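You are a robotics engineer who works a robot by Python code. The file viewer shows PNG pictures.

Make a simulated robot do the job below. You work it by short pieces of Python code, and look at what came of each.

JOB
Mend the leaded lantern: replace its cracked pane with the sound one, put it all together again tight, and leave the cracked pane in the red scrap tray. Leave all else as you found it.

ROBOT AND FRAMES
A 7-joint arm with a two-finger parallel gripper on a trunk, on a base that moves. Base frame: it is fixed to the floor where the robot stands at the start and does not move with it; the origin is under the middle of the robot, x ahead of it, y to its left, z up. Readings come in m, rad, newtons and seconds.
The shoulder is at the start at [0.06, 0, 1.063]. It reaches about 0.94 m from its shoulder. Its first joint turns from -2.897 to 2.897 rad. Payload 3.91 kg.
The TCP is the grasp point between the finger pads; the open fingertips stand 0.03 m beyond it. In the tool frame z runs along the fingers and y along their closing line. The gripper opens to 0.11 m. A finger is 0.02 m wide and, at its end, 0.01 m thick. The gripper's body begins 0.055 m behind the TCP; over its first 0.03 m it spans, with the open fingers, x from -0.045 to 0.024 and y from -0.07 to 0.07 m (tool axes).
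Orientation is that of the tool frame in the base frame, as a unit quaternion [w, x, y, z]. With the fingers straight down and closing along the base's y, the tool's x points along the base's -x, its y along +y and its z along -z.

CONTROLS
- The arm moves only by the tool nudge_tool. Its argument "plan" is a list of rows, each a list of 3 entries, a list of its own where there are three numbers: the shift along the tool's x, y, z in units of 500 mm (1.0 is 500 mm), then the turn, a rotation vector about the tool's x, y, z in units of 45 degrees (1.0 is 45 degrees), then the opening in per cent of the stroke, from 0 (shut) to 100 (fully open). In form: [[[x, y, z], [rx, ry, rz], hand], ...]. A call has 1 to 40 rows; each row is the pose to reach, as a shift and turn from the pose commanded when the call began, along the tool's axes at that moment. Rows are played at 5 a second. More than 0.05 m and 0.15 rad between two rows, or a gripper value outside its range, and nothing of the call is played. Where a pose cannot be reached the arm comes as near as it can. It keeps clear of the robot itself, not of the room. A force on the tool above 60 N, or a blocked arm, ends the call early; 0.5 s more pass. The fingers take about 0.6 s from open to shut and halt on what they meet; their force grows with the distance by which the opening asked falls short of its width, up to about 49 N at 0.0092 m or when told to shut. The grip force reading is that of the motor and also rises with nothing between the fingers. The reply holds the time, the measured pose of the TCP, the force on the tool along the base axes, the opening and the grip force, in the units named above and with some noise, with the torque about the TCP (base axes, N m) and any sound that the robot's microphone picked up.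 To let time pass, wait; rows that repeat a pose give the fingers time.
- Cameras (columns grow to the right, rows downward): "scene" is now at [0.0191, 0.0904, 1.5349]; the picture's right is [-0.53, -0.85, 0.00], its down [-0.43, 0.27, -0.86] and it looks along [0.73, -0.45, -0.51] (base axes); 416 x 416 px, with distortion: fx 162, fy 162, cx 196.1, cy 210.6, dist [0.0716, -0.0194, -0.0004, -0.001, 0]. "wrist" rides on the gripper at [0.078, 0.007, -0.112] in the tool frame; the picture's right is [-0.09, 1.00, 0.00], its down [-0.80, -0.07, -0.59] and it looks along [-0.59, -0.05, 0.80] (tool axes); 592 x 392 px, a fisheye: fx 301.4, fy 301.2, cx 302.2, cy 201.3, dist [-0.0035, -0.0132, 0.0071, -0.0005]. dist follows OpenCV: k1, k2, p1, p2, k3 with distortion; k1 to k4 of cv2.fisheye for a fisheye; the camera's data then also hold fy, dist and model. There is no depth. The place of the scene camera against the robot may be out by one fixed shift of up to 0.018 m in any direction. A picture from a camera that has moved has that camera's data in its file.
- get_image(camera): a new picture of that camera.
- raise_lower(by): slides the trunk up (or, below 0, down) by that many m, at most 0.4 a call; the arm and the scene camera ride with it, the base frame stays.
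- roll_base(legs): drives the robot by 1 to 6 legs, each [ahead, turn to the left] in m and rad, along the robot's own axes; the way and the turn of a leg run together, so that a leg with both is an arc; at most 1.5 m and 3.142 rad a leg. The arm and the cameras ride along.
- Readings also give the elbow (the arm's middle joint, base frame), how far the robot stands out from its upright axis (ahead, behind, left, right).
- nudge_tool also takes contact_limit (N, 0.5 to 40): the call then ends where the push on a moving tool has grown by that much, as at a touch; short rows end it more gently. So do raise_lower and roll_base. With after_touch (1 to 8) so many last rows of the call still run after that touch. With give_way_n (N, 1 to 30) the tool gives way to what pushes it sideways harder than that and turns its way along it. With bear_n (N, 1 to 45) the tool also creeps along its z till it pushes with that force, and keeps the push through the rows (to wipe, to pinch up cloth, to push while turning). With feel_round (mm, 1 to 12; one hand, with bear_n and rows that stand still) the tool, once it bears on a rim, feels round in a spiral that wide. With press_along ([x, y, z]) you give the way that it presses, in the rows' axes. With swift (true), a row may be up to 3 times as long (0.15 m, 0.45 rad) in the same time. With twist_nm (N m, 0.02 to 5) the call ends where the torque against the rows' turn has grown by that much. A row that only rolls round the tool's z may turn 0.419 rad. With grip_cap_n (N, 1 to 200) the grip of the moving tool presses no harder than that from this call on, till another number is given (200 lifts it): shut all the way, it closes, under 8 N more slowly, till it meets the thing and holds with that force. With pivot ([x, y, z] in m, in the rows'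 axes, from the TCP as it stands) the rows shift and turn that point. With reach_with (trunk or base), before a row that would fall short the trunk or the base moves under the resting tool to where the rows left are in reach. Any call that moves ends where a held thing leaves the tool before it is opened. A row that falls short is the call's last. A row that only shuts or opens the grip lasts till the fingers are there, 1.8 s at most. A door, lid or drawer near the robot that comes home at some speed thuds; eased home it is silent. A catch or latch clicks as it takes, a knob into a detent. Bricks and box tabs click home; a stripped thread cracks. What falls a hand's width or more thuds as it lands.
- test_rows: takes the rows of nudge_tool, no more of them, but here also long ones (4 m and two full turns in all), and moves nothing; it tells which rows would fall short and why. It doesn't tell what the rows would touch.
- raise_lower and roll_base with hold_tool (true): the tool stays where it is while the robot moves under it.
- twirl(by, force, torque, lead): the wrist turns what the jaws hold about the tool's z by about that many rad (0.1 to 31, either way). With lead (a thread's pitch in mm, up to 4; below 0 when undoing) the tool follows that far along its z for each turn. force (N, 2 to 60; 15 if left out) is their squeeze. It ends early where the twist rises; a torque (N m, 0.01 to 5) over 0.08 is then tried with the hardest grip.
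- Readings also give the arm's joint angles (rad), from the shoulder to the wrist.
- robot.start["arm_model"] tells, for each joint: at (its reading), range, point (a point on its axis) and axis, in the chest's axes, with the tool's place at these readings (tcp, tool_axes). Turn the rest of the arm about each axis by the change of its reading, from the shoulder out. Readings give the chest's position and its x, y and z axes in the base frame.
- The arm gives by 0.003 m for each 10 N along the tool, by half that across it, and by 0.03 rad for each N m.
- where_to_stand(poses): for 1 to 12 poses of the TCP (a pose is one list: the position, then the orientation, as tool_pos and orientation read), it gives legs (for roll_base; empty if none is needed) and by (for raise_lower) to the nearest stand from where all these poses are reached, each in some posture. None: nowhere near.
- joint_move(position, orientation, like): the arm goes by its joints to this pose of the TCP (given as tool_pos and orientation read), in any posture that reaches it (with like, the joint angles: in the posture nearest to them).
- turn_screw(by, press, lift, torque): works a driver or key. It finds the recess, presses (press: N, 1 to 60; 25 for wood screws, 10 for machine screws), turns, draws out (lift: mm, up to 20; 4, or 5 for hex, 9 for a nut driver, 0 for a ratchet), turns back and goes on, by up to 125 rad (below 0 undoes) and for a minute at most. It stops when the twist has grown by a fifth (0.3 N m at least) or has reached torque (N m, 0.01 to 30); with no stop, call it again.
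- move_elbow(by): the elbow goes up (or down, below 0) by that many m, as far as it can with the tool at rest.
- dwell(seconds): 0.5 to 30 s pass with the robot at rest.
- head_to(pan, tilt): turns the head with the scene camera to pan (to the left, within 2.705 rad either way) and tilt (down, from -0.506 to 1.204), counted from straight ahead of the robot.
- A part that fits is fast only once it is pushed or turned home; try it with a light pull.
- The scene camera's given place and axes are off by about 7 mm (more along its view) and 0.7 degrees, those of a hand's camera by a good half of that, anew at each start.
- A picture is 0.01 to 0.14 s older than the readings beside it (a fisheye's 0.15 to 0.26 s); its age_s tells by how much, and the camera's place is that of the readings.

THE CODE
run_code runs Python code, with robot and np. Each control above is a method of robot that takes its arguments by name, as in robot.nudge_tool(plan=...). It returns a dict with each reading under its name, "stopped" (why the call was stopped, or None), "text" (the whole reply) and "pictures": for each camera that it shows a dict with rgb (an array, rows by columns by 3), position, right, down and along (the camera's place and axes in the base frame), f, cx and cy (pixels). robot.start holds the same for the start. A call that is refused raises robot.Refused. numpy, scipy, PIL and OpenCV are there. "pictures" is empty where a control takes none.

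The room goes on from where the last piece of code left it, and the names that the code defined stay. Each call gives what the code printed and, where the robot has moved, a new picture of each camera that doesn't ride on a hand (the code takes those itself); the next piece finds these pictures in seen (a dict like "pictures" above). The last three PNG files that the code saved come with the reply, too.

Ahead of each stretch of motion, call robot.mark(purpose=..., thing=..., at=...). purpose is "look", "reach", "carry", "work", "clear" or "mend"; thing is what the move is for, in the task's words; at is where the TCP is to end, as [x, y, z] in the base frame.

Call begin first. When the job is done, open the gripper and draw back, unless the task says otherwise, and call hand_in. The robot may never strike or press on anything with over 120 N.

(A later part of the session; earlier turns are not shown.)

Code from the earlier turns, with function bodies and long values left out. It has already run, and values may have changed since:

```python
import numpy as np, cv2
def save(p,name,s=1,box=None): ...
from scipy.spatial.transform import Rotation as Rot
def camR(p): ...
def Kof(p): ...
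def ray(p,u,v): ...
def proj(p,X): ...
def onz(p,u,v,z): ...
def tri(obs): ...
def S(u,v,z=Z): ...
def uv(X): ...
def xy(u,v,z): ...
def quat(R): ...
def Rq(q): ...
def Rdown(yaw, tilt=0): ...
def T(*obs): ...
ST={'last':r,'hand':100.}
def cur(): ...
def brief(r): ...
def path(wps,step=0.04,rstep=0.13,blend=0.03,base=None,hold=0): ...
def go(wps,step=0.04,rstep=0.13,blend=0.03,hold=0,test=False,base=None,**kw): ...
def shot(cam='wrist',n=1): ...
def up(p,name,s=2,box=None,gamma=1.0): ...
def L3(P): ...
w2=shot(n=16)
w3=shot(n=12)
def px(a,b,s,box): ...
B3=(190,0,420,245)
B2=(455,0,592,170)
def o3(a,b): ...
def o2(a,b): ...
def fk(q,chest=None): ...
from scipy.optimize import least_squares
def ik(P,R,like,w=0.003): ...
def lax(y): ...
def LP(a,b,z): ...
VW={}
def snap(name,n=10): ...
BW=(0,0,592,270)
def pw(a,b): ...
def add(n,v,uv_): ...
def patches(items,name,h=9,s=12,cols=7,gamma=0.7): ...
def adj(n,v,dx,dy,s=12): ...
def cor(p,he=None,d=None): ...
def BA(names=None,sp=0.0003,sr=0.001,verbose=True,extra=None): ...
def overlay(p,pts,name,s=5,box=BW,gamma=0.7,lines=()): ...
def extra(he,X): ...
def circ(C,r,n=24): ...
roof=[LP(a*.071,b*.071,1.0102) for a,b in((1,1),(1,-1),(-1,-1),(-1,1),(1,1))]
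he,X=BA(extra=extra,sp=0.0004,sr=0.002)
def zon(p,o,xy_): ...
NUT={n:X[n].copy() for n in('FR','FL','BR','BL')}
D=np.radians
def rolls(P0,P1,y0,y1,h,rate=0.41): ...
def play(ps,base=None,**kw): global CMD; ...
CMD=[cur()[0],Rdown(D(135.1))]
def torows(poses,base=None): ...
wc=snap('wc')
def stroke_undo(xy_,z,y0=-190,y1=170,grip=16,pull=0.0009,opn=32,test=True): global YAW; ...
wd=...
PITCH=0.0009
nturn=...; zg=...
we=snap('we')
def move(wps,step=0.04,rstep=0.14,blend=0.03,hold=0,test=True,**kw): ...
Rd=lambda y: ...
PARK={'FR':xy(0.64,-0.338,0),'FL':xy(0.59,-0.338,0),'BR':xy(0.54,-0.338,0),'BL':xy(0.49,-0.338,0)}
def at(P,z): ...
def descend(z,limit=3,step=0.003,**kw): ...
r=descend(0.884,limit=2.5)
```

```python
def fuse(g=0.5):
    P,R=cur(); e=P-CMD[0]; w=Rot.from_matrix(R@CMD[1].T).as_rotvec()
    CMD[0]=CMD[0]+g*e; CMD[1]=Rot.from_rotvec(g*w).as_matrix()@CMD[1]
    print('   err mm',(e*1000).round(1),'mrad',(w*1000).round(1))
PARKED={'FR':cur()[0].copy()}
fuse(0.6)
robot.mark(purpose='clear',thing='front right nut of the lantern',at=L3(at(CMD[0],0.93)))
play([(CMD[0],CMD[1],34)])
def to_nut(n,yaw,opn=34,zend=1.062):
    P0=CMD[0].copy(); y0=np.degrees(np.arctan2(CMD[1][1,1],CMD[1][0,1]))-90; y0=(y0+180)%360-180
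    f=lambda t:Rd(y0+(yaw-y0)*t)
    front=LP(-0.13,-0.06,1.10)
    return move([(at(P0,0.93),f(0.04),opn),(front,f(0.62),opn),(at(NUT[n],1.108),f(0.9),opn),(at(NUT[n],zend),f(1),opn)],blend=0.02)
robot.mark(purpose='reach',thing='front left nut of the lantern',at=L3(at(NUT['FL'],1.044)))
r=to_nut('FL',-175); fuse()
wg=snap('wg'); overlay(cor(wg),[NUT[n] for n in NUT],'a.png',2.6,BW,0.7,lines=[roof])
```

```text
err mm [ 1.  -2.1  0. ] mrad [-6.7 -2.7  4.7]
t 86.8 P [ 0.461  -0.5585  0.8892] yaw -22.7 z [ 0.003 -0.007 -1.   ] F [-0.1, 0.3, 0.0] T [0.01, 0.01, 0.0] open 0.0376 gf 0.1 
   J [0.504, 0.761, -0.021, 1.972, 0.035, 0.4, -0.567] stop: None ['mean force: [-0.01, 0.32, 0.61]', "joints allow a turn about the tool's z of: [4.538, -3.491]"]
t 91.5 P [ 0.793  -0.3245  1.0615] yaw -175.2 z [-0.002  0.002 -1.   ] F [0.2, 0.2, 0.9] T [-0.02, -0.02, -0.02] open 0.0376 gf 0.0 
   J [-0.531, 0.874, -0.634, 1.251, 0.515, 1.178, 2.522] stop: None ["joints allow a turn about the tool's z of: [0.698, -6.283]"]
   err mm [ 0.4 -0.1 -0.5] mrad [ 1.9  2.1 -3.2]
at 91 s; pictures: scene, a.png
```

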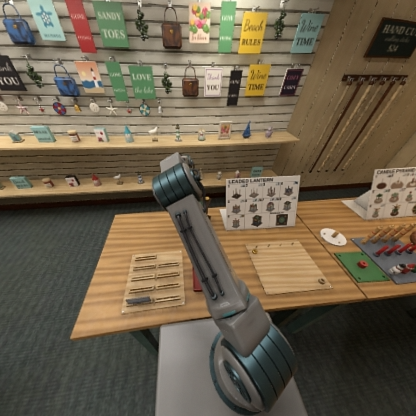

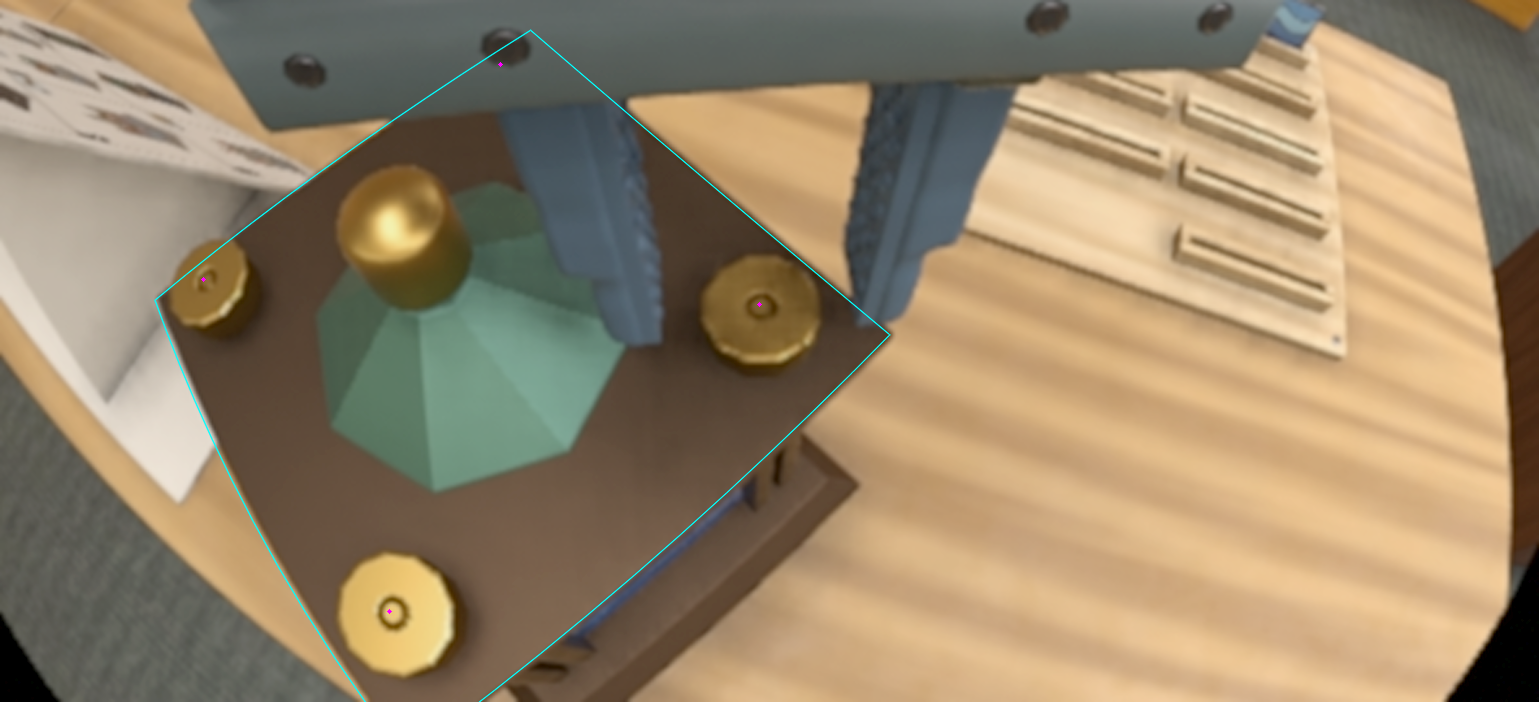

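```python
zg=1.0436; Pg=at(NUT['FL'],zg)
robot.mark(purpose='work',thing='front left nut of the lantern',at=L3(Pg+[0,0,0.004]))
ps=path([(Pg,None,32)],step=0.012,base=tuple(CMD))+[(Pg,Rd(-175),0)]
play(ps)
for y in(-173.5,-171,-167,-160):
    play([(Pg,Rd(y),0)])
YAW=-160
```

```text
t 92.7 P [ 0.7927 -0.3234  1.046 ] yaw -175.1 z [-0.     0.002 -1.   ] F [0.6, 1.7, 4.4] T [0.11, 0.09, -0.01] open 0.0247 gf 48.7 
   J [-0.531, 0.89, -0.625, 1.269, 0.524, 1.147, 2.515] stop: None ["joints allow a turn about the tool's z of: [0.698, -6.283]"]
t 93.2 P [ 0.7927 -0.3234  1.046 ] yaw -173.8 z [-0.002  0.002 -1.   ] F [0.6, 2.2, 4.3] T [0.0, 0.02, -0.11] open 0.0247 gf 49.2 
   J [-0.529, 0.888, -0.62, 1.269, 0.52, 1.143, 2.494] stop: None ["joints allow a turn about the tool's z of: [0.698, -6.283]"]
t 93.6 P [ 0.7926 -0.3234  1.046 ] yaw -171.5 z [-0.002  0.002 -1.   ] F [1.2, 1.0, 3.8] T [0.05, 0.06, -0.06] open 0.0247 gf 49.1 
   J [-0.525, 0.887, -0.611, 1.269, 0.513, 1.141, 2.459] stop: None ["joints allow a turn about the tool's z of: [0.698, -6.283]"]
t 94.1 P [ 0.7926 -0.3234  1.046 ] yaw -167.1 z [-0.     0.002 -1.   ] F [0.5, 1.1, 5.0] T [0.05, 0.03, -0.11] open 0.0247 gf 48.9 
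   J [-0.517, 0.881, -0.595, 1.271, 0.499, 1.136, 2.391] stop: None ["joints allow a turn about the tool's z of: [0.698, -6.109]"]
t 94.6 P [ 0.7926 -0.3234  1.046 ] yaw -160.1 z [ 0.002  0.002 -1.   ] F [0.8, 1.3, 5.3] T [0.05, 0.02, -0.11] open 0.0247 gf 48.5 
   J [-0.503, 0.874, -0.569, 1.271, 0.476, 1.129, 2.283] stop: None ["joints allow a turn about the tool's z of: [0.873, -6.109]"]
at 95 s; pictures: scene
```

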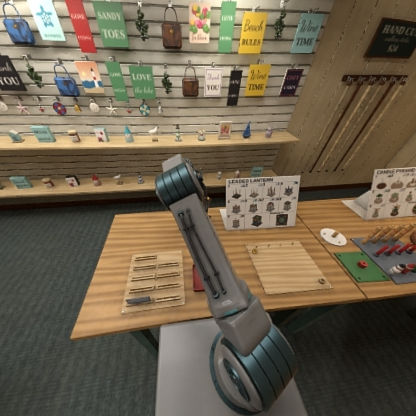

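```python
zg=1.0450; Pa=at(NUT['FL'],zg)
ps=rolls(Pa,Pa+[0,0,0.0008],D(-160),D(155),0)
r=play(ps+[ps[-1]]*2); YAW=155
def undo_rest(n,zg,k0=1,y0=-175,y1=155,kmax=6):
    for k in range(k0,kmax):
        zg+=PITCH*(y1-y0)/360
        last=(k+1)*(y1-y0)/360>3.5
        r=stroke_undo(NUT[n],zg,y0=y0,y1=y1,pull=0.0008 if last else 0)
        F=r['mean force']
        if r['stopped'] or np.hypot(*F[:2])>6: return False,k+1,zg
        if last and F[2]>-0.9: return True,k+1,zg
    return False,k+1,zg
res=undo_rest('FL',1.0436); print(res)
wh=snap('wh'); patches([('e',we,(302,168)),('h',wh,(302,168))],'a.png',h=36,s=10,cols=2,gamma=0.6)
```

```text
t 97.8 P [ 0.793  -0.3242  1.0466] yaw 155.2 z [ 0.006  0.001 -1.   ] F [1.3, 0.8, -0.1] T [-0.01, 0.02, 0.03] open 0.0245 gf 48.5 
   J [0.173, 0.892, 0.653, 1.278, -0.546, 1.143, -2.601] stop: None ['mean force: [1.55, 1.63, 0.55]', "joints allow a turn about the tool's z of: [6.283, -0.524]"]
t 105.8 P [ 0.7937 -0.3237  1.0452] yaw 155.3 z [-0.001 -0.004 -1.   ] F [1.3, 2.8, -0.8] T [0.01, 0.02, 0.02] open 0.0249 gf 29.4 
   J [0.168, 0.894, 0.646, 1.274, -0.543, 1.147, -2.608] stop: None ['mean force: [0.82, 2.8, -0.6]', "joints allow a turn about the tool's z of: [6.283, -0.524]"]
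t 113.8 P [ 0.7924 -0.3236  1.0459] yaw 155.3 z [ 0.004 -0.001 -1.   ] F [0.3, 1.0, 0.6] T [0.01, -0.01, 0.02] open 0.0232 gf 28.5 
   J [0.166, 0.888, 0.637, 1.279, -0.534, 1.138, -2.609] stop: None ['mean force: [0.48, 1.62, 0.45]', "joints allow a turn about the tool's z of: [6.283, -0.524]"]
t 121.8 P [ 0.7922 -0.3235  1.0462] yaw 155.0 z [ 0.     0.002 -1.   ] F [-1.2, 1.6, -3.1] T [0.03, -0.03, 0.04] open 0.0246 gf 35.5 
   J [0.162, 0.885, 0.632, 1.276, -0.525, 1.143, -2.609] stop: None ['mean force: [-0.35, 1.34, -1.95]', "joints allow a turn about the tool's z of: [6.283, -0.524]"]
t 129.8 P [ 0.7905 -0.3237  1.0485] yaw 155.3 z [-0.001 -0.004 -1.   ] F [1.0, 2.2, -0.6] T [0.04, -0.01, 0.01] open 0.0245 gf 34.5 
   J [0.173, 0.89, 0.653, 1.276, -0.545, 1.15, -2.602] stop: None ['mean force: [0.67, 1.99, -0.22]', "joints allow a turn about the tool's z of: [6.283, -0.524]"]
(True, 5, 1.0469000000000004)
at 130 s; pictures: scene, a.png
```

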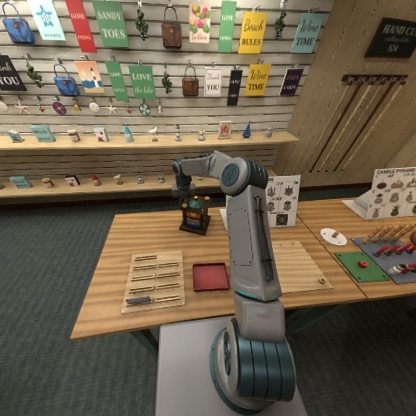

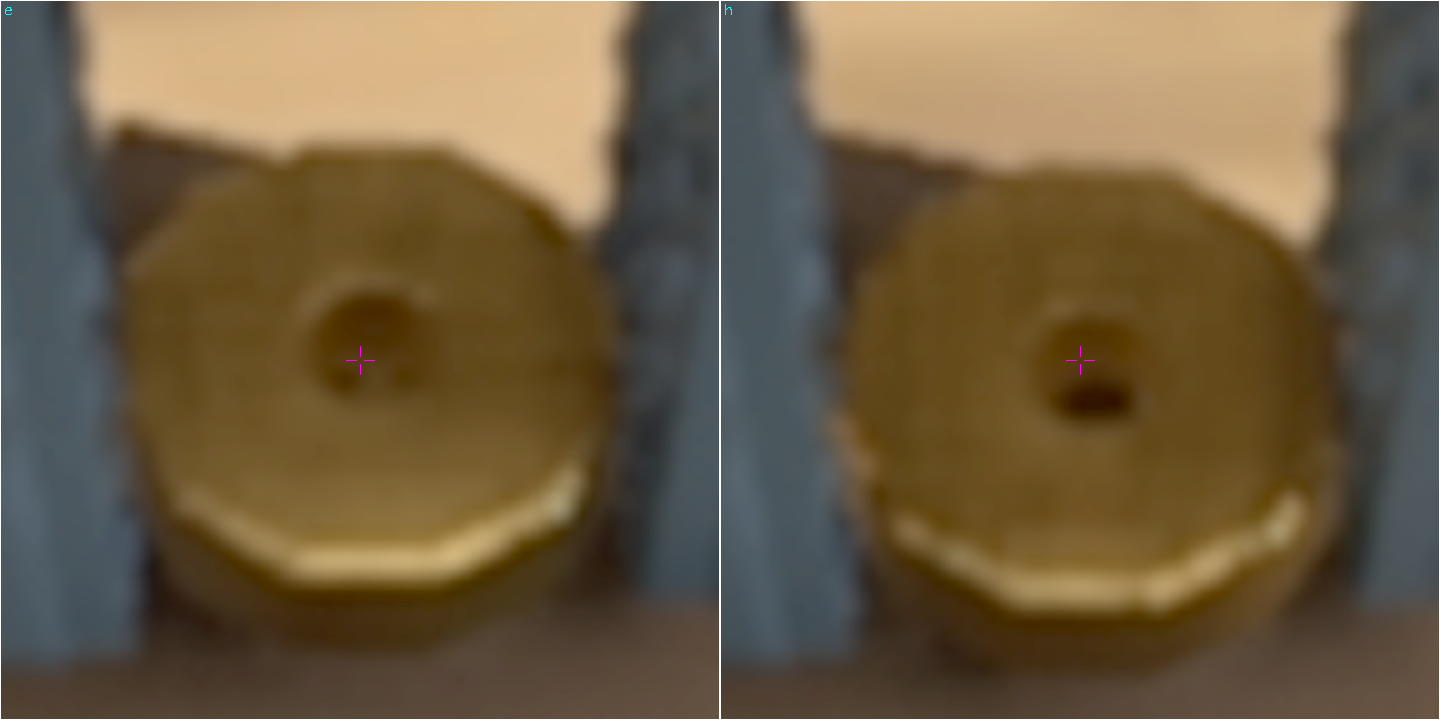

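```python
def park_nut(n,ytarget=-23):
    robot.mark(purpose='carry',thing=NAME[n],at=L3(at(PARK[n],0.889)))
    r=move([(at(CMD[0],1.068),None,None)],step=0.01,contact_limit=4)
    if r['stopped']: return r
    y0=YAW; f=lambda t:Rd(y0+(ytarget-y0)*t)
    front=LP(-0.13,-0.06,1.095)
    r=move([(at(NUT[n],1.112),f(0.05),None),(front,f(0.4),None),(at(PARK[n],0.96),f(0.95),None),(at(PARK[n],0.897),f(1),None)],blend=0.02)
    r=descend(0.884,limit=2.5)
    PARKED[n]=cur()[0].copy(); fuse(0.4)
    return r
NAME=dict(FR='front right nut of the lantern',FL='front left nut of the lantern',BR='back right nut of the lantern',BL='back left nut of the lantern')
r=park_nut('FL')
wi=snap('wi'); up(wi,'a.png',2.6,BW,0.8)
# card: left edge seen in several hand pictures, top edge in w2
def plane_of(p,o1,o2):
    c,d1=ray(cor(p),*o1); _,d2=ray(cor(p),*o2); n=np.cross(d1,d2); n/=np.linalg.norm(n); return n,n@c
pl=[plane_of(w2,pw(345,690),pw(343,280)),plane_of(w3,pw(1152,530),pw(1101,245)),plane_of(wc,pw(388,500),pw(130,700))]
N=np.array([a for a,b in pl]); d=np.linalg.svd(N)[2][-1]; d*=np.sign(d[2]); print('left edge dir',uv(d),uv(X['cardBL']))
n,c=plane_of(w2,pw(440,136),pw(1050,108)); t=(c-n@X['cardBL'])/(n@d); TL=X['cardBL']+t*d; print('top left',TL,uv(TL),t,'dist to BR',np.linalg.norm((TL-NUT['BR'])[:2]),'to BL',np.linalg.norm((TL-NUT['BL'])[:2]))
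```

```text
t 131.1 P [ 0.7929 -0.324   1.0684] yaw 155.2 z [ 0.001 -0.006 -1.   ] F [-0.4, 0.3, -0.2] T [-0.02, 0.04, 0.0] open 0.0245 gf 34.5 
   J [0.171, 0.869, 0.66, 1.251, -0.532, 1.192, -2.611] stop: None ["joints allow a turn about the tool's z of: [6.283, -0.524]"]
t 136.6 P [ 0.4143 -0.539   0.8982] yaw -22.7 z [ 0.001 -0.004 -1.   ] F [0.6, 0.7, -0.5] T [0.01, -0.03, -0.02] open 0.0245 gf 34.4 
   J [0.541, 0.684, -0.051, 2.117, 0.094, 0.337, -0.681] stop: None ["joints allow a turn about the tool's z of: [4.712, -3.491]"]
t 138.2 P [ 0.4163 -0.5389  0.89  ] yaw -22.7 z [ 0.003 -0.005 -1.   ] F [-0.2, 0.4, 0.9] T [0.04, -0.01, 0.02] open 0.0245 gf 34.3 
   J [0.543, 0.709, -0.047, 2.112, 0.094, 0.318, -0.682] stop: stopped in row 5: the force on the tool changed by as much as was asked; the commanded pose now lies on the row's line, as far along as the tool got ["joints allow a turn about the tool's z of: [4.712, -3.491]", "stopped in row 5: the force on the tool changed by as much as was asked; the commanded pose now lies on the row's line, as far along as the tool got"]
   err mm [ 1.5 -0.1  0. ] mrad [-4.7 -3.1  4.7]
left edge dir [ 0.475  -0.0309  0.8795] [ 0.805  -0.232   0.8539]
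top left [ 0.7837 -0.5877  1.1212] [ 0.9494 -0.2414  1.1212] 0.3039952985966956 dist to BR 0.12384851126354177 to BL 0.20788831191803567
at 138 s; pictures: scene, a.png
```

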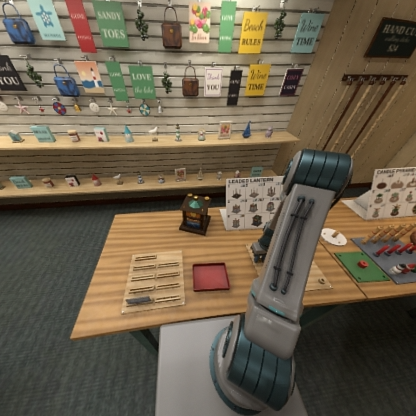

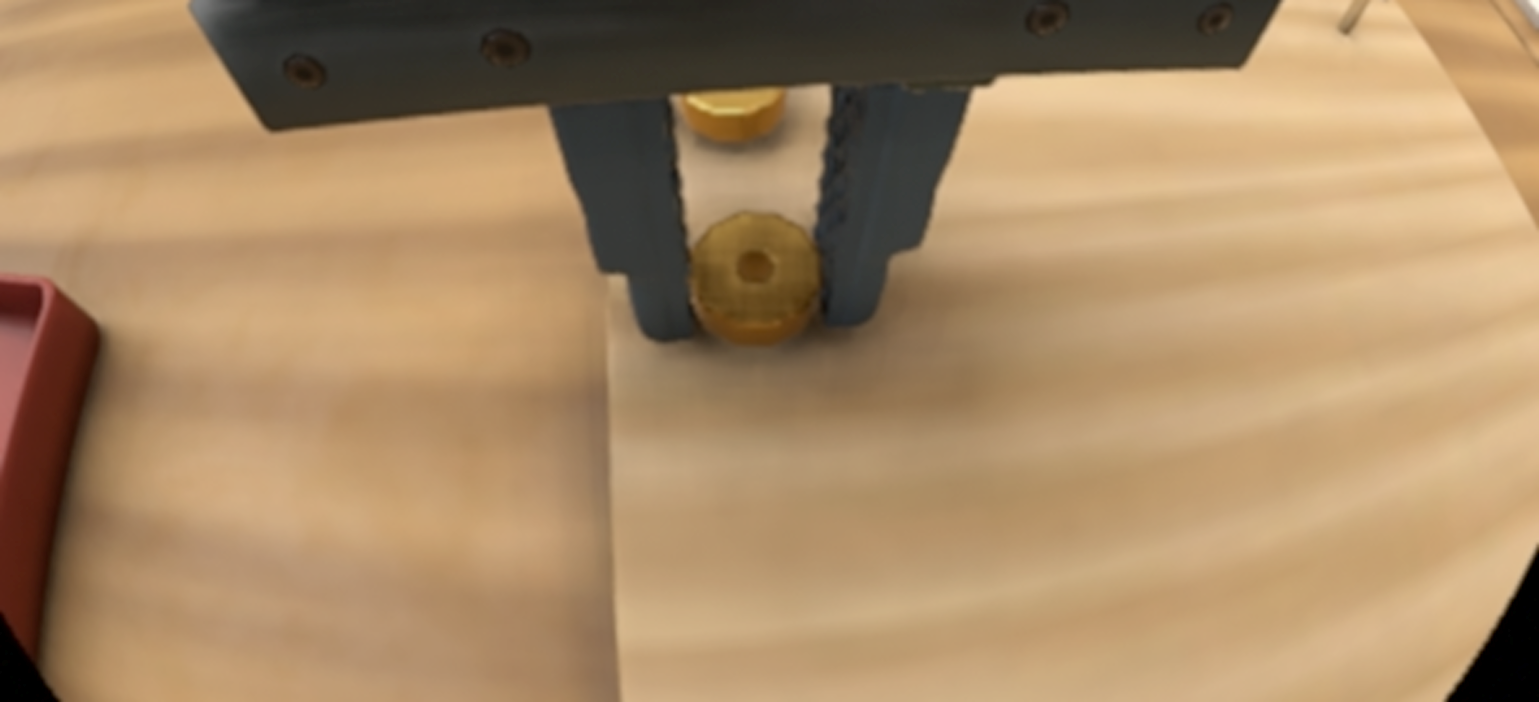

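```python
def release(n,opn=34):
    robot.mark(purpose='clear',thing=NAME[n],at=L3(at(CMD[0],0.93)))
    play([(CMD[0],CMD[1],opn)])
release('FL')
robot.mark(purpose='reach',thing=NAME['BR'],at=L3(at(NUT['BR'],1.044)))
r=to_nut('BR',-175); fuse()
wj=snap('wj'); overlay(cor(wj),[NUT[n] for n in NUT],'a.png',2.6,BW,0.7,lines=[roof])
```

```text
t 138.7 P [ 0.4163 -0.5389  0.8898] yaw -22.7 z [ 0.001 -0.004 -1.   ] F [-0.2, -0.9, -0.3] T [-0.01, -0.04, 0.0] open 0.0377 gf 0.0 
   J [0.543, 0.709, -0.047, 2.112, 0.094, 0.318, -0.682] stop: None ['mean force: [-0.2, 0.06, 0.07]', "joints allow a turn about the tool's z of: [4.712, -3.491]"]
t 143.4 P [ 0.7902 -0.4635  1.0599] yaw -175.1 z [-0.004 -0.004 -1.   ] F [0.0, 0.0, 0.5] T [0.0, 0.0, -0.01] open 0.0377 gf 0.1 
   J [-0.272, 1.011, -0.667, 0.991, 0.569, 1.304, 2.349] stop: None ["joints allow a turn about the tool's z of: [0.698, -5.934]"]
   err mm [-1.   0.6 -2.1] mrad [-4.2  3.8 -1.2]
at 143 s; pictures: scene, a.png
```

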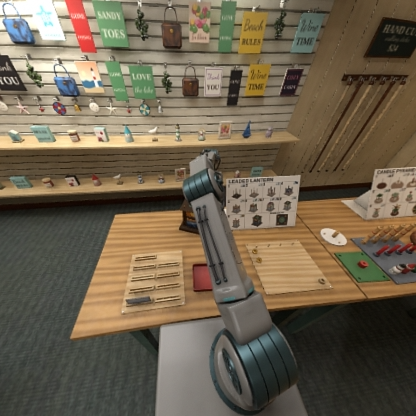

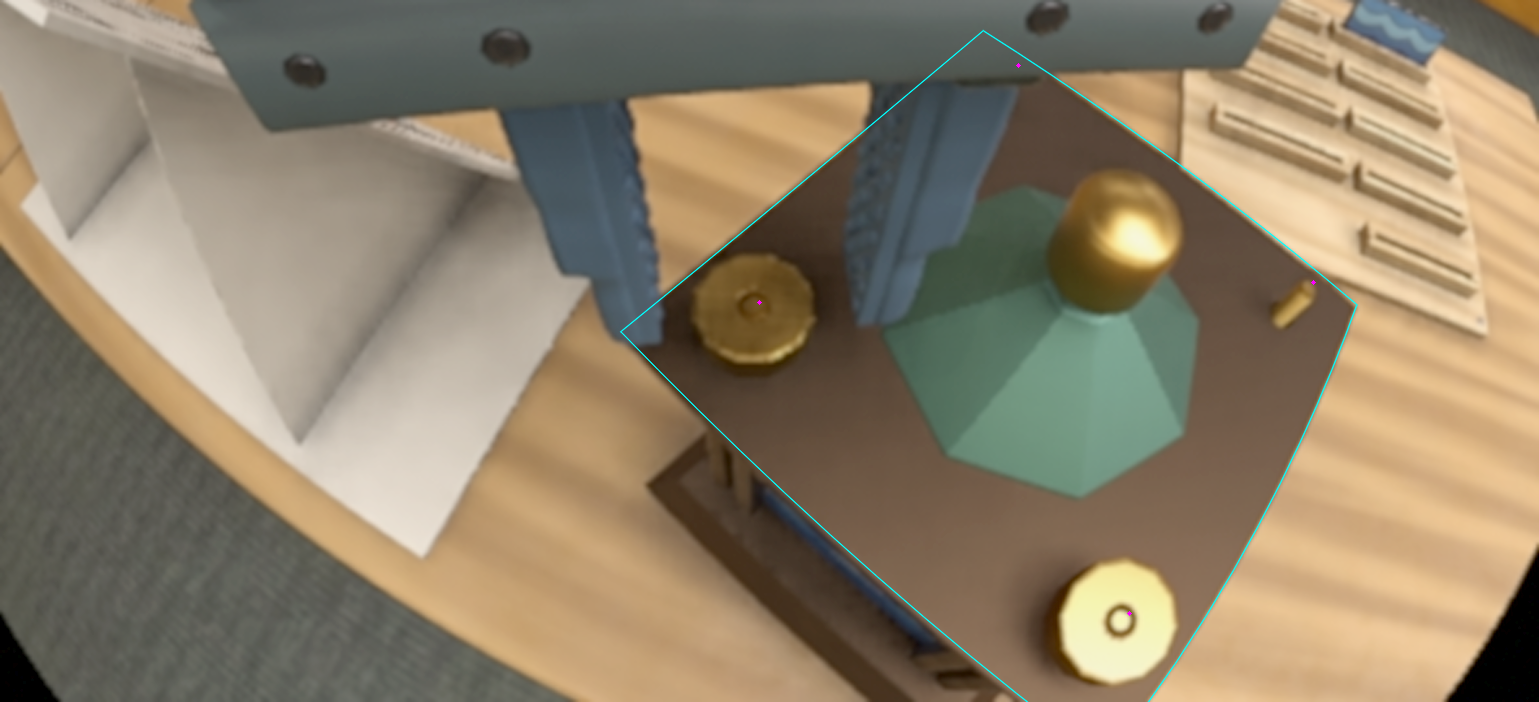

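```python
vs=[v for v in VW.values() if 'P' in v]
PTC=np.mean([v['R'].T@(v['position']-v['P']) for v in vs],0); RTC=Rot.from_matrix([v['R'].T@camR(v) for v in vs]).mean().as_matrix()
print(PTC,np.std([v['R'].T@(v['position']-v['P']) for v in vs],0))
def vc(p,P=None,R=None):
    P=p['CP'] if P is None else P; R=p['CR'] if R is None else R
    Rc=R@RTC
    return cor(dict(p,position=P+R@PTC,right=Rc[:,0],down=Rc[:,1],along=Rc[:,2]))
def snap(name,n=10):
    p=shot(n=n); p['P'],p['R']=cur(); p['CP'],p['CR']=CMD[0].copy(),CMD[1].copy(); VW[name]=p; return p
def pnp(p,pts,uvs,P0,R0,sr=0.003,sp=0.003):
    def f(x):
        c=vc(p,P0+x[:3],Rot.from_rotvec(x[3:]).as_matrix()@R0)
        return np.r_[((proj(c,np.array(pts))-np.array(uvs))/0.4).ravel(),x[:3]/sp,x[3:]/sr]
    s_=least_squares(f,np.zeros(6),x_scale=0.001); print('pnp d mm',(s_.x[:3]*1000).round(1),'mrad',(s_.x[3:]*1000).round(1),'res',(s_.fun[:-6]*0.4).round(1))
    return P0+s_.x[:3],Rot.from_rotvec(s_.x[3:]).as_matrix()@R0
Pj,Rj=pnp(wj,[NUT['BR'],NUT['BL'],NUT['FL']],[pw(754,305),pw(1121,620),pw(1306,287)],at(NUT['BR'],1.062),Rd(-175))
Pg_,Rg_=pnp(wg,[NUT['FL'],NUT['BL'],NUT['BR']],[pw(762,306),pw(393,613),pw(207,281)],at(NUT['FL'],1.062),Rd(-175))
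print(Pj,Pg_)
```

```text
[ 0.0783  0.007  -0.1127] [0.0007 0.0011 0.0008]
pnp d mm [-1.   0.  -1.1] mrad [ 2.6 -0.2  0.7] res [ 0.3 -0.4  0.1  0.7 -0.6 -0.2]
pnp d mm [-0.3 -1.7  0.3] mrad [-0.9  0.1 -0.2] res [-0.1 -0.1 -0.1  0.1  0.2 -0. ]
[ 0.7902 -0.4641  1.0609] [ 0.7923 -0.3261  1.0623]
at 143 s; pictures: none, as the robot has not moved
```

```python
for k,v in VW.items():
    if 'P' not in v: continue
    Rt=camR(v)@RTC.T; Pt=v['position']-Rt@PTC
    print(k,'Pread',v['P'],'Pcam-Pread',((Pt-v['P'])*1000).round(1),'rot',(Rot.from_matrix(Rt@v['R'].T).as_rotvec()*1000).round(1),'zcam',Rt[:,2].round(4))
g=robot.get_image(camera='wrist'); print(g['text'],g['taken'])
```

```text
w4 Pread [ 0.7325 -0.3861  1.1497] Pcam-Pread [ 0.7  0.  -0.4] rot [ 0.3 -0.6  1.7] zcam [-0.0005  0.0028 -1.0001]
w5 Pread [ 0.7231 -0.3939  1.0654] Pcam-Pread [-0.6 -0.6  0.4] rot [ 4.4  0.8 -0.6] zcam [ 0.0021  0.001  -1.    ]
w6 Pread [ 0.7211 -0.3938  1.0449] Pcam-Pread [ 0.2  0.7 -0.3] rot [2.3 0.6 0. ] zcam [ 0.0024 -0.0011 -1.    ]
w7 Pread [ 0.7215 -0.3938  1.0454] Pcam-Pread [0.  0.6 0.4] rot [ 1.1 -1.7 -0.6] zcam [ 0.0013 -0.0052 -1.    ]
wa Pread [ 0.7211 -0.3928  1.0446] Pcam-Pread [ 0.5 -0.   0.1] rot [2.1 3.8 0.1] zcam [ 0.0036 -0.0022 -1.    ]
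wb Pread [ 0.7212 -0.3928  1.0446] Pcam-Pread [-1.1 -0.1 -1.1] rot [-0.7  0.5 -2. ] zcam [ 0.0034 -0.0057 -1.    ]
wc Pread [ 0.7227 -0.3936  1.0451] Pcam-Pread [-1.3  0.9 -1.1] rot [-1.4  0.1  0.3] zcam [ 0.0052 -0.0048 -1.    ]
wd Pread [ 0.7216 -0.3927  1.0461] Pcam-Pread [-0.5 -0.9  0.6] rot [-0.2  0.4 -0.4] zcam [ 0.0013 -0.0044 -1.    ]
we Pread [ 0.721  -0.394   1.0485] Pcam-Pread [ 1.3  0.6 -0.4] rot [-1.9  1.6 -3.1] zcam [-0.0025 -0.0059 -0.9999]
wf Pread [ 0.4617 -0.5588  0.9056] Pcam-Pread [-0.2  0.5  2.2] rot [ 0.1 -1.5  2.8] zcam [ 0.0042 -0.0067 -1.    ]
wg Pread [ 0.793  -0.3245  1.0615] Pcam-Pread [-0.4 -1.   0.2] rot [-1.   0.3  0.8] zcam [-0.0024  0.0009 -1.    ]
wh Pread [ 0.7905 -0.3237  1.0485] Pcam-Pread [ 0.9 -0.7 -0.3] rot [ 1.5 -1.2 -1.3] zcam [ 0.0003 -0.0024 -1.    ]
wi Pread [ 0.4163 -0.5389  0.89  ] Pcam-Pread [-1.4 -2.3 -0.7] rot [0.6 0.3 0.6] zcam [ 0.0029 -0.0041 -1.    ]
wj Pread [ 0.7902 -0.4635  1.0599] Pcam-Pread [ 0.9 -1.7  0.2] rot [2.8 1.8 1.7] zcam [-0.0056 -0.0014 -0.9999]
taken
at 143 s; pictures: none, as the robot has not moved
```

```python
CMD[0]=Pj.copy()
def undo(n,zg=1.0438,y0=-175,y1=155):
    global YAW
    Pg=at(NUT[n],zg)
    ps=path([(Pg,Rd(y0),32)],step=0.012,base=tuple(CMD),hold=1)
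    play(ps)
    robot.mark(purpose='work',thing=NAME[n],at=L3(Pg+[0,0,0.0045]))
    ps=[(Pg,Rd(y0),0),(Pg,Rd(y0+6),0)]+rolls(Pg,Pg+[0,0,0.0008],D(y0+6),D(y1),0)
    t=robot.test_rows(plan=torows(ps,tuple(CMD)))['text']
    if 'every row' not in t: raise RuntimeError(t)
    r=play(ps+[ps[-1]]*2); YAW=y1
    if r['stopped'] or np.hypot(*r['mean force'][:2])>6: return False,1,zg
    return undo_rest(n,zg,y0=y0,y1=y1)
res=undo('BR'); print(res)
wk=snap('wk'); up(wk,'a.png',2.6,BW,0.7)
```

```text
t 144.4 P [ 0.7932 -0.4642  1.0414] yaw -174.8 z [-0.     0.004 -1.   ] F [-0.1, -0.5, -0.3] T [0.02, -0.01, 0.03] open 0.0356 gf 0.1 
   J [-0.267, 1.028, -0.654, 1.004, 0.581, 1.274, 2.34] stop: None ["joints allow a turn about the tool's z of: [0.698, -5.934]"]
t 148.3 P [ 0.7908 -0.4654  1.0426] yaw 154.9 z [ 0.002 -0.002 -1.   ] F [1.5, -1.1, -0.5] T [-0.01, -0.01, 0.05] open 0.0245 gf 49.2 
   J [0.229, 0.979, 0.454, 1.012, -0.4, 1.223, -2.937] stop: None ['mean force: [1.4, -0.59, 0.43]', "joints allow a turn about the tool's z of: [6.283, -0.175]"]
t 156.3 P [ 0.7921 -0.4661  1.0453] yaw 155.2 z [-0.    -0.002 -1.   ] F [-0.8, -2.4, 1.1] T [-0.16, 0.03, -0.01] open 0.0246 gf 28.8 
   J [0.236, 0.986, 0.476, 1.0, -0.415, 1.237, -2.934] stop: None ['mean force: [-1.29, -1.38, 0.39]', "joints allow a turn about the tool's z of: [6.283, -0.175]"]
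t 164.3 P [ 0.7925 -0.466   1.0464] yaw 155.0 z [-0.001 -0.004 -1.   ] F [-2.1, -2.8, -1.9] T [-0.01, -0.01, 0.02] open 0.0232 gf 28.8 
   J [0.223, 0.981, 0.45, 1.004, -0.396, 1.234, -2.943] stop: None ['mean force: [-1.63, -1.07, -2.26]', "joints allow a turn about the tool's z of: [6.283, -0.175]"]
t 172.3 P [ 0.7921 -0.4651  1.0468] yaw 155.3 z [-0.005 -0.003 -1.   ] F [-0.5, 0.3, -2.0] T [-0.07, -0.01, 0.01] open 0.0246 gf 36.2 
   J [0.236, 0.986, 0.478, 1.0, -0.421, 1.241, -2.934] stop: None ['mean force: [-1.27, -0.44, -2.39]', "joints allow a turn about the tool's z of: [6.283, -0.175]"]
t 180.3 P [ 0.7929 -0.4649  1.0483] yaw 155.0 z [ 0.004  0.001 -1.   ] F [0.7, -0.5, -0.5] T [-0.01, -0.03, 0.0] open 0.0245 gf 34.6 
   J [0.236, 0.981, 0.475, 0.998, -0.41, 1.243, -2.937] stop: None ['mean force: [-0.15, -0.47, -0.47]', "joints allow a turn about the tool's z of: [6.283, -0.175]"]
(True, 5, 1.0471000000000004)
at 180 s; pictures: scene, a.png
```

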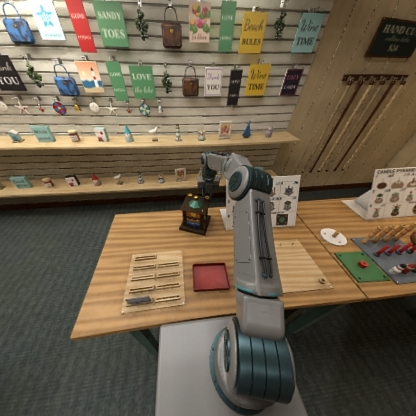

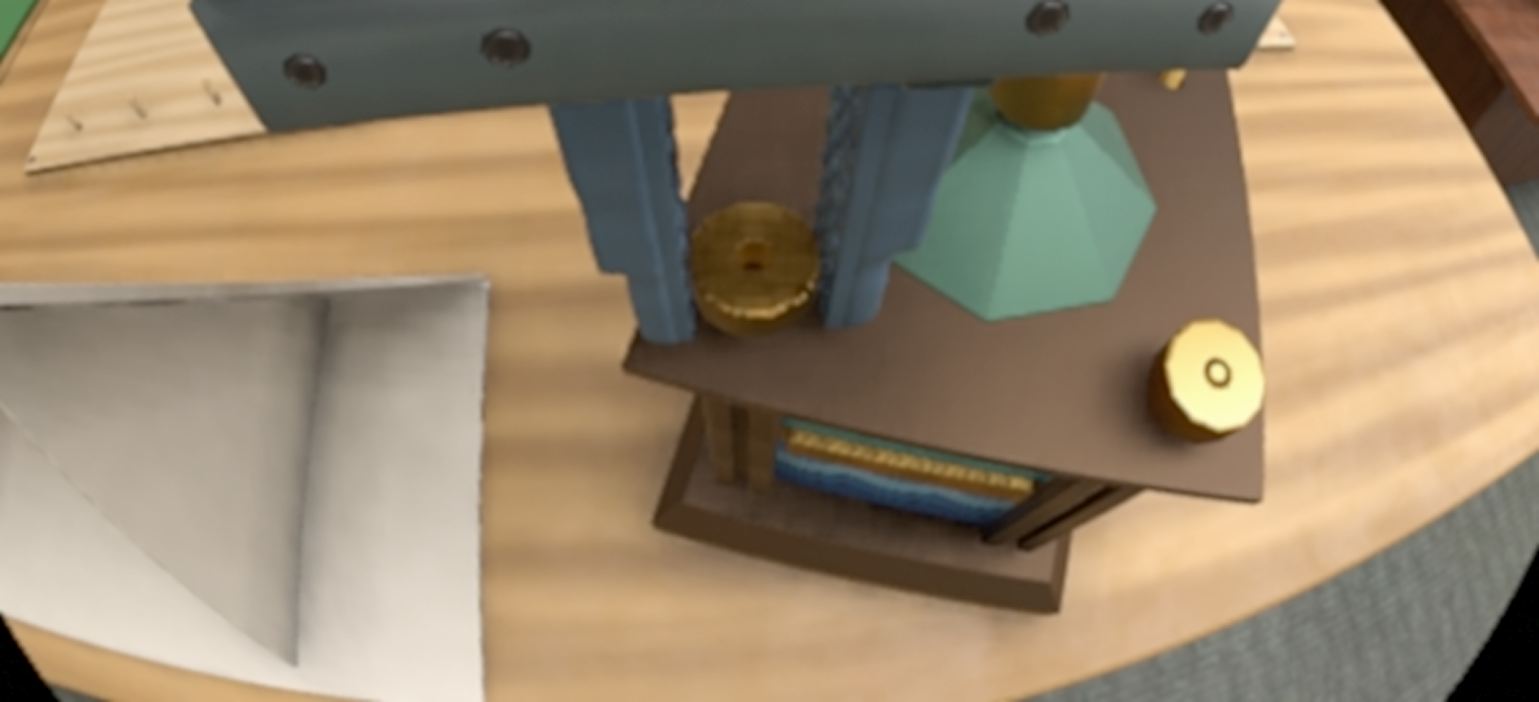

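```python
LC=np.mean([NUT[n] for n in NUT],0)*[1,1,0]
print(LC,'finial top',zon(cor(w2),px(128,62,6,B2),LC),zon(cor(w3),px(650,196,5,B3),LC),'finial foot',zon(cor(w2),px(145,182,6,B2),LC))
c=cor(w3); print('finial dia',np.linalg.norm(zon(c,px(590,270,5,B3),LC)-zon(c,px(711,265,5,B3),LC)))
r=park_nut('BR')
for z in(1.09,1.11,1.12): print(z,ik(at(NUT['BL'],z),Rd(-90),[-0.1,1,0,0.6,0,1.4,1]))
```

```text
[ 0.7918 -0.3942  0.    ] finial top [ 0.7928 -0.3963  1.0652] [ 0.7912 -0.3947  1.0647] finial foot [ 0.7919 -0.3946  1.0371]
finial dia 0.023414551282302028
t 181.7 P [ 0.7921 -0.4628  1.0663] yaw 154.9 z [ 0.004  0.001 -1.   ] F [0.6, -0.2, 0.4] T [-0.01, -0.02, 0.0] open 0.0245 gf 34.3 
   J [0.234, 0.962, 0.48, 0.983, -0.403, 1.276, -2.939] stop: None ["joints allow a turn about the tool's z of: [6.283, -0.175]"]
t 187.1 P [ 0.3697 -0.5205  0.897 ] yaw -23.1 z [-0.002  0.    -1.   ] F [-0.4, -0.3, -0.9] T [0.0, 0.02, -0.03] open 0.0245 gf 34.7 
   J [0.539, 0.651, -0.129, 2.243, 0.297, 0.264, -0.937] stop: None ["joints allow a turn about the tool's z of: [4.712, -3.491]"]
t 188.6 P [ 0.3696 -0.5198  0.8893] yaw -23.1 z [-0.002 -0.002 -1.   ] F [0.3, -0.3, 0.7] T [0.03, -0.02, -0.02] open 0.0245 gf 34.2 
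   J [0.55, 0.672, -0.117, 2.238, 0.298, 0.246, -0.942] stop: stopped in row 5: the force on the tool changed by as much as was asked; the commanded pose now lies on the row's line, as far along as the tool got ["joints allow a turn about the tool's z of: [4.887, -3.491]", "stopped in row 5: the force on the tool changed by as much as was asked; the commanded pose now lies on the row's line, as far along as the tool got"]
   err mm [ 1.  -0.2  0. ] mrad [-1.6  2.4 -1.2]
1.09 (array([-0.1193,  1.1093, -0.0335,  0.5462,  0.0301,  1.4862,  1.2617]), np.float64(2.994405763163883e-05))
1.11 (array([-0.1172,  1.1189, -0.0294,  0.4699,  0.0265,  1.5528,  1.2637]), np.float64(6.389654707052534e-05))
1.12 (array([-0.1159,  1.1306, -0.0265,  0.4176,  0.024 ,  1.5933,  1.265 ]), np.float64(0.0001013486906786807))
at 189 s; pictures: scene
```

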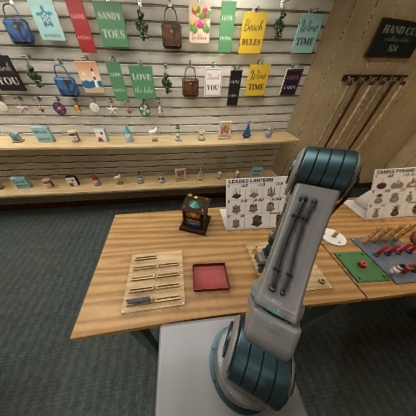

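```python
PARK['BL']=xy(0.64,-0.395,0)
def to_nut(n,yaw,opn=34,zend=1.062):
    P0=CMD[0].copy(); y0=np.degrees(np.arctan2(CMD[1][1,1],CMD[1][0,1]))-90; y0=(y0+180)%360-180
    f=lambda t:Rd(y0+(yaw-y0)*t)
    front=LP(-0.13,-0.06,1.11)
    return move([(at(P0,0.93),f(0.04),opn),(front,f(0.58),opn),(at(NUT[n],1.113),f(0.9),opn),(at(NUT[n],zend),f(1),opn)],blend=0.015)
release('BR')
robot.mark(purpose='reach',thing=NAME['BL'],at=L3(at(NUT['BL'],1.044)))
r=to_nut('BL',-183); fuse(0.3)
wl=snap('wl'); overlay(vc(wl),[NUT[n] for n in NUT],'a.png',2.6,BW,0.7,lines=[roof])
```

```text
t 189.2 P [ 0.3686 -0.52    0.8894] yaw -23.1 z [-0.002  0.    -1.   ] F [0.7, -0.2, 0.0] T [0.0, 0.03, 0.0] open 0.0375 gf 0.0 
   J [0.553, 0.672, -0.117, 2.241, 0.298, 0.243, -0.944] stop: None ['mean force: [-0.21, 0.16, 0.27]', "joints allow a turn about the tool's z of: [4.887, -3.491]"]
t 194.0 P [ 0.8624 -0.3953  1.0636] yaw 176.9 z [-0.002  0.006 -1.   ] F [-0.5, 0.2, -0.6] T [0.02, -0.03, 0.0] open 0.0375 gf 0.1 
   J [-0.314, 1.194, -0.777, 0.606, 0.716, 1.499, 2.686] stop: None ["joints allow a turn about the tool's z of: [0.349, -5.934]"]
   err mm [ 1.  -0.4  1.6] mrad [ 6.   1.8 -1.6]
at 194 s; pictures: scene, a.png
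```

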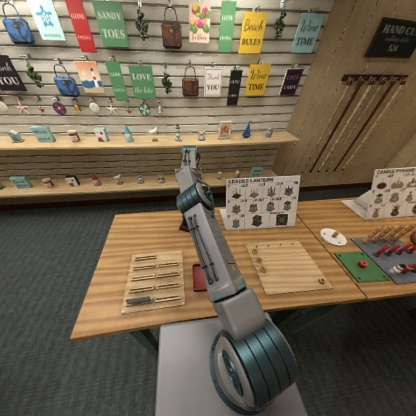

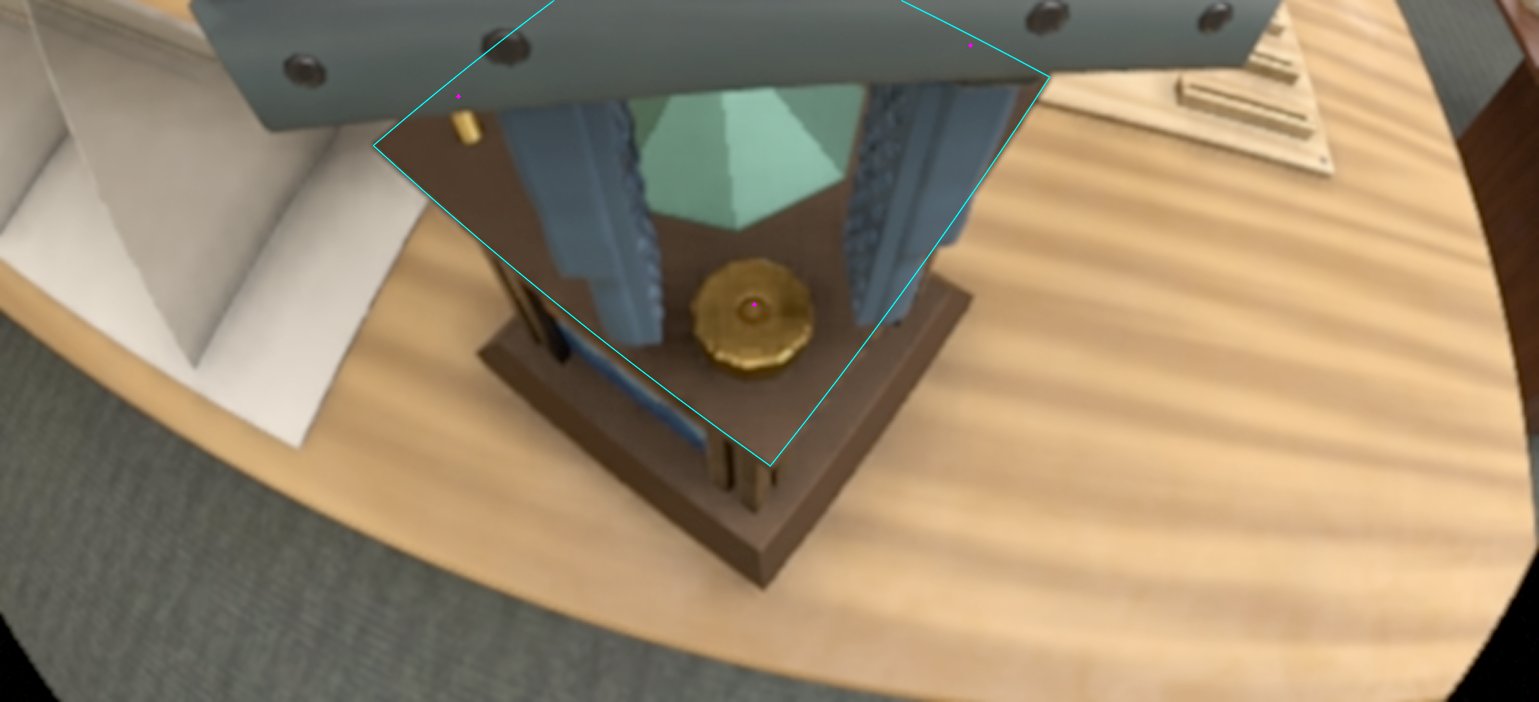

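```python
Pl,Rl=pnp(wl,[NUT['BL'],at(NUT['BR'],1.0107)],[pw(752,310),pw(472,138)],CMD[0],CMD[1],sp=0.0012)
CMD[0]=Pl.copy()
res=undo('BL',y0=-183,y1=147); print(res)
wm=snap('wm'); up(wm,'a.png',2.6,BW,0.7)
```

```text
pnp d mm [-0.7  0.5  1.5] mrad [-1.   1.5 -1.1] res [-0.1 -0.1  0.   0.3]
t 195.0 P [ 0.8614 -0.3952  1.0426] yaw 176.9 z [-0.002  0.006 -1.   ] F [-0.1, 0.4, 0.5] T [-0.02, -0.01, 0.0] open 0.0351 gf 0.0 
   J [-0.323, 1.21, -0.768, 0.639, 0.716, 1.457, 2.674] stop: None ["joints allow a turn about the tool's z of: [0.349, -5.934]"]
t 199.0 P [ 0.8625 -0.3945  1.0431] yaw 147.1 z [-0.001  0.002 -1.   ] F [2.1, 2.9, 0.5] T [-0.01, 0.02, 0.03] open 0.0245 gf 48.6 
   J [-0.113, 1.129, -0.009, 0.639, 0.009, 1.374, -2.873] stop: None ['mean force: [1.38, 2.18, 0.62]', "joints allow a turn about the tool's z of: [6.109, -0.175]"]
t 207.0 P [ 0.8609 -0.3953  1.0447] yaw 147.2 z [ 0.007  0.002 -1.   ] F [1.4, -0.1, 0.0] T [0.09, 0.05, 0.06] open 0.0234 gf 28.1 
   J [-0.103, 1.117, 0.024, 0.66, -0.019, 1.36, -2.862] stop: None ['mean force: [1.45, 1.31, -0.01]', "joints allow a turn about the tool's z of: [6.109, -0.175]"]
t 215.0 P [ 0.8627 -0.3955  1.0444] yaw 147.4 z [ 0.004 -0.001 -1.   ] F [2.9, 1.0, 0.4] T [0.01, 0.01, -0.02] open 0.0234 gf 27.1 
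   J [-0.11, 1.124, 0.005, 0.646, -0.005, 1.368, -2.871] stop: None ['mean force: [2.31, 1.15, 0.92]', "joints allow a turn about the tool's z of: [6.109, -0.175]"]
t 223.0 P [ 0.8638 -0.3959  1.0467] yaw 147.4 z [ 0.002  0.001 -1.   ] F [4.6, 0.9, 1.5] T [0.01, 0.07, -0.01] open 0.0234 gf 29.1 
   J [-0.108, 1.127, 0.003, 0.634, -0.002, 1.379, -2.873] stop: None ['mean force: [4.57, 0.62, 0.74]', "joints allow a turn about the tool's z of: [6.109, -0.175]"]
(True, 4, 1.0462750000000003)
at 223 s; pictures: scene, a.png
```

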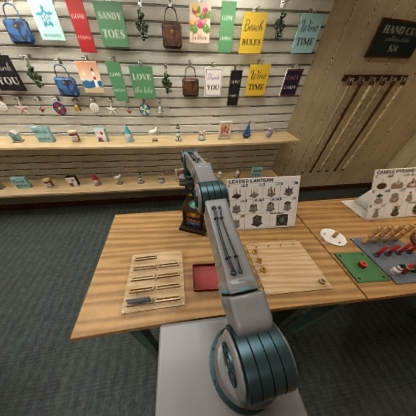

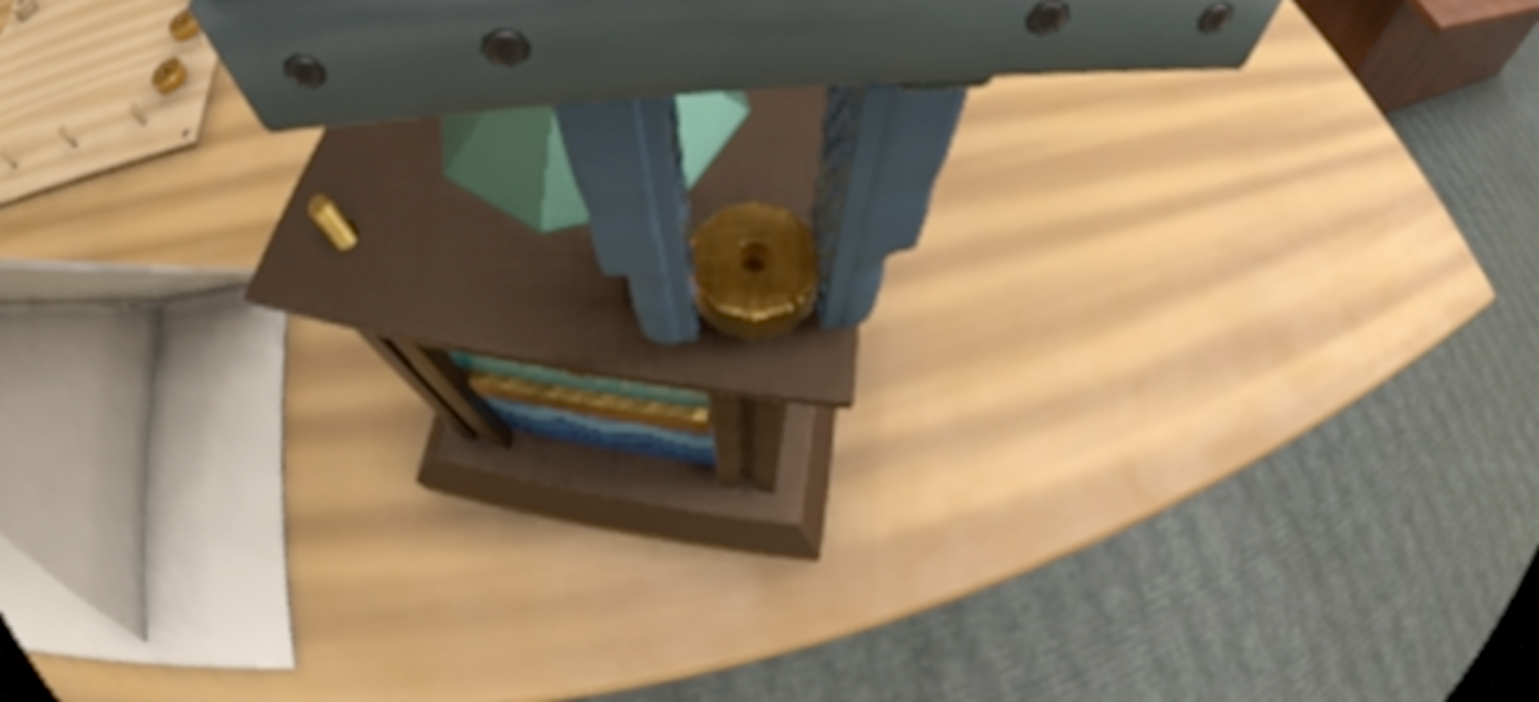

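```python
P0=CMD[0]+[0.0007,0.0001,0]
ps=[(P0,CMD[1],16)]*2+[(P0+[0,0,0.001*i],CMD[1],16) for i in(1,2,3)]
play(ps[:2])
r=play(ps[2:]+[ps[-1]]*2,contact_limit=3)
```

```text
t 223.5 P [ 0.8638 -0.3959  1.0467] yaw 147.4 z [ 0.002  0.001 -1.   ] F [4.3, 0.6, -1.8] T [0.0, 0.02, 0.01] open 0.0234 gf 29.0 
   J [-0.108, 1.127, 0.003, 0.634, -0.002, 1.379, -2.873] stop: None ["joints allow a turn about the tool's z of: [6.109, -0.175]"]
t 224.7 P [ 0.8638 -0.3959  1.0467] yaw 147.4 z [ 0. -0. -1.] F [0.5, 0.3, -0.2] T [0.02, 0.0, 0.04] open 0.0234 gf 28.8 
   J [-0.11, 1.133, 0.003, 0.621, -0.002, 1.386, -2.871] stop: stopped in row 3: the force on the tool changed by as much as was asked; the commanded pose now lies on the row's line, as far along as the tool got ["joints allow a turn about the tool's z of: [6.109, -0.175]", "stopped in row 3: the force on the tool changed by as much as was asked; the commanded pose now lies on the row's line, as far along as the tool got"]
at 225 s; pictures: scene
```

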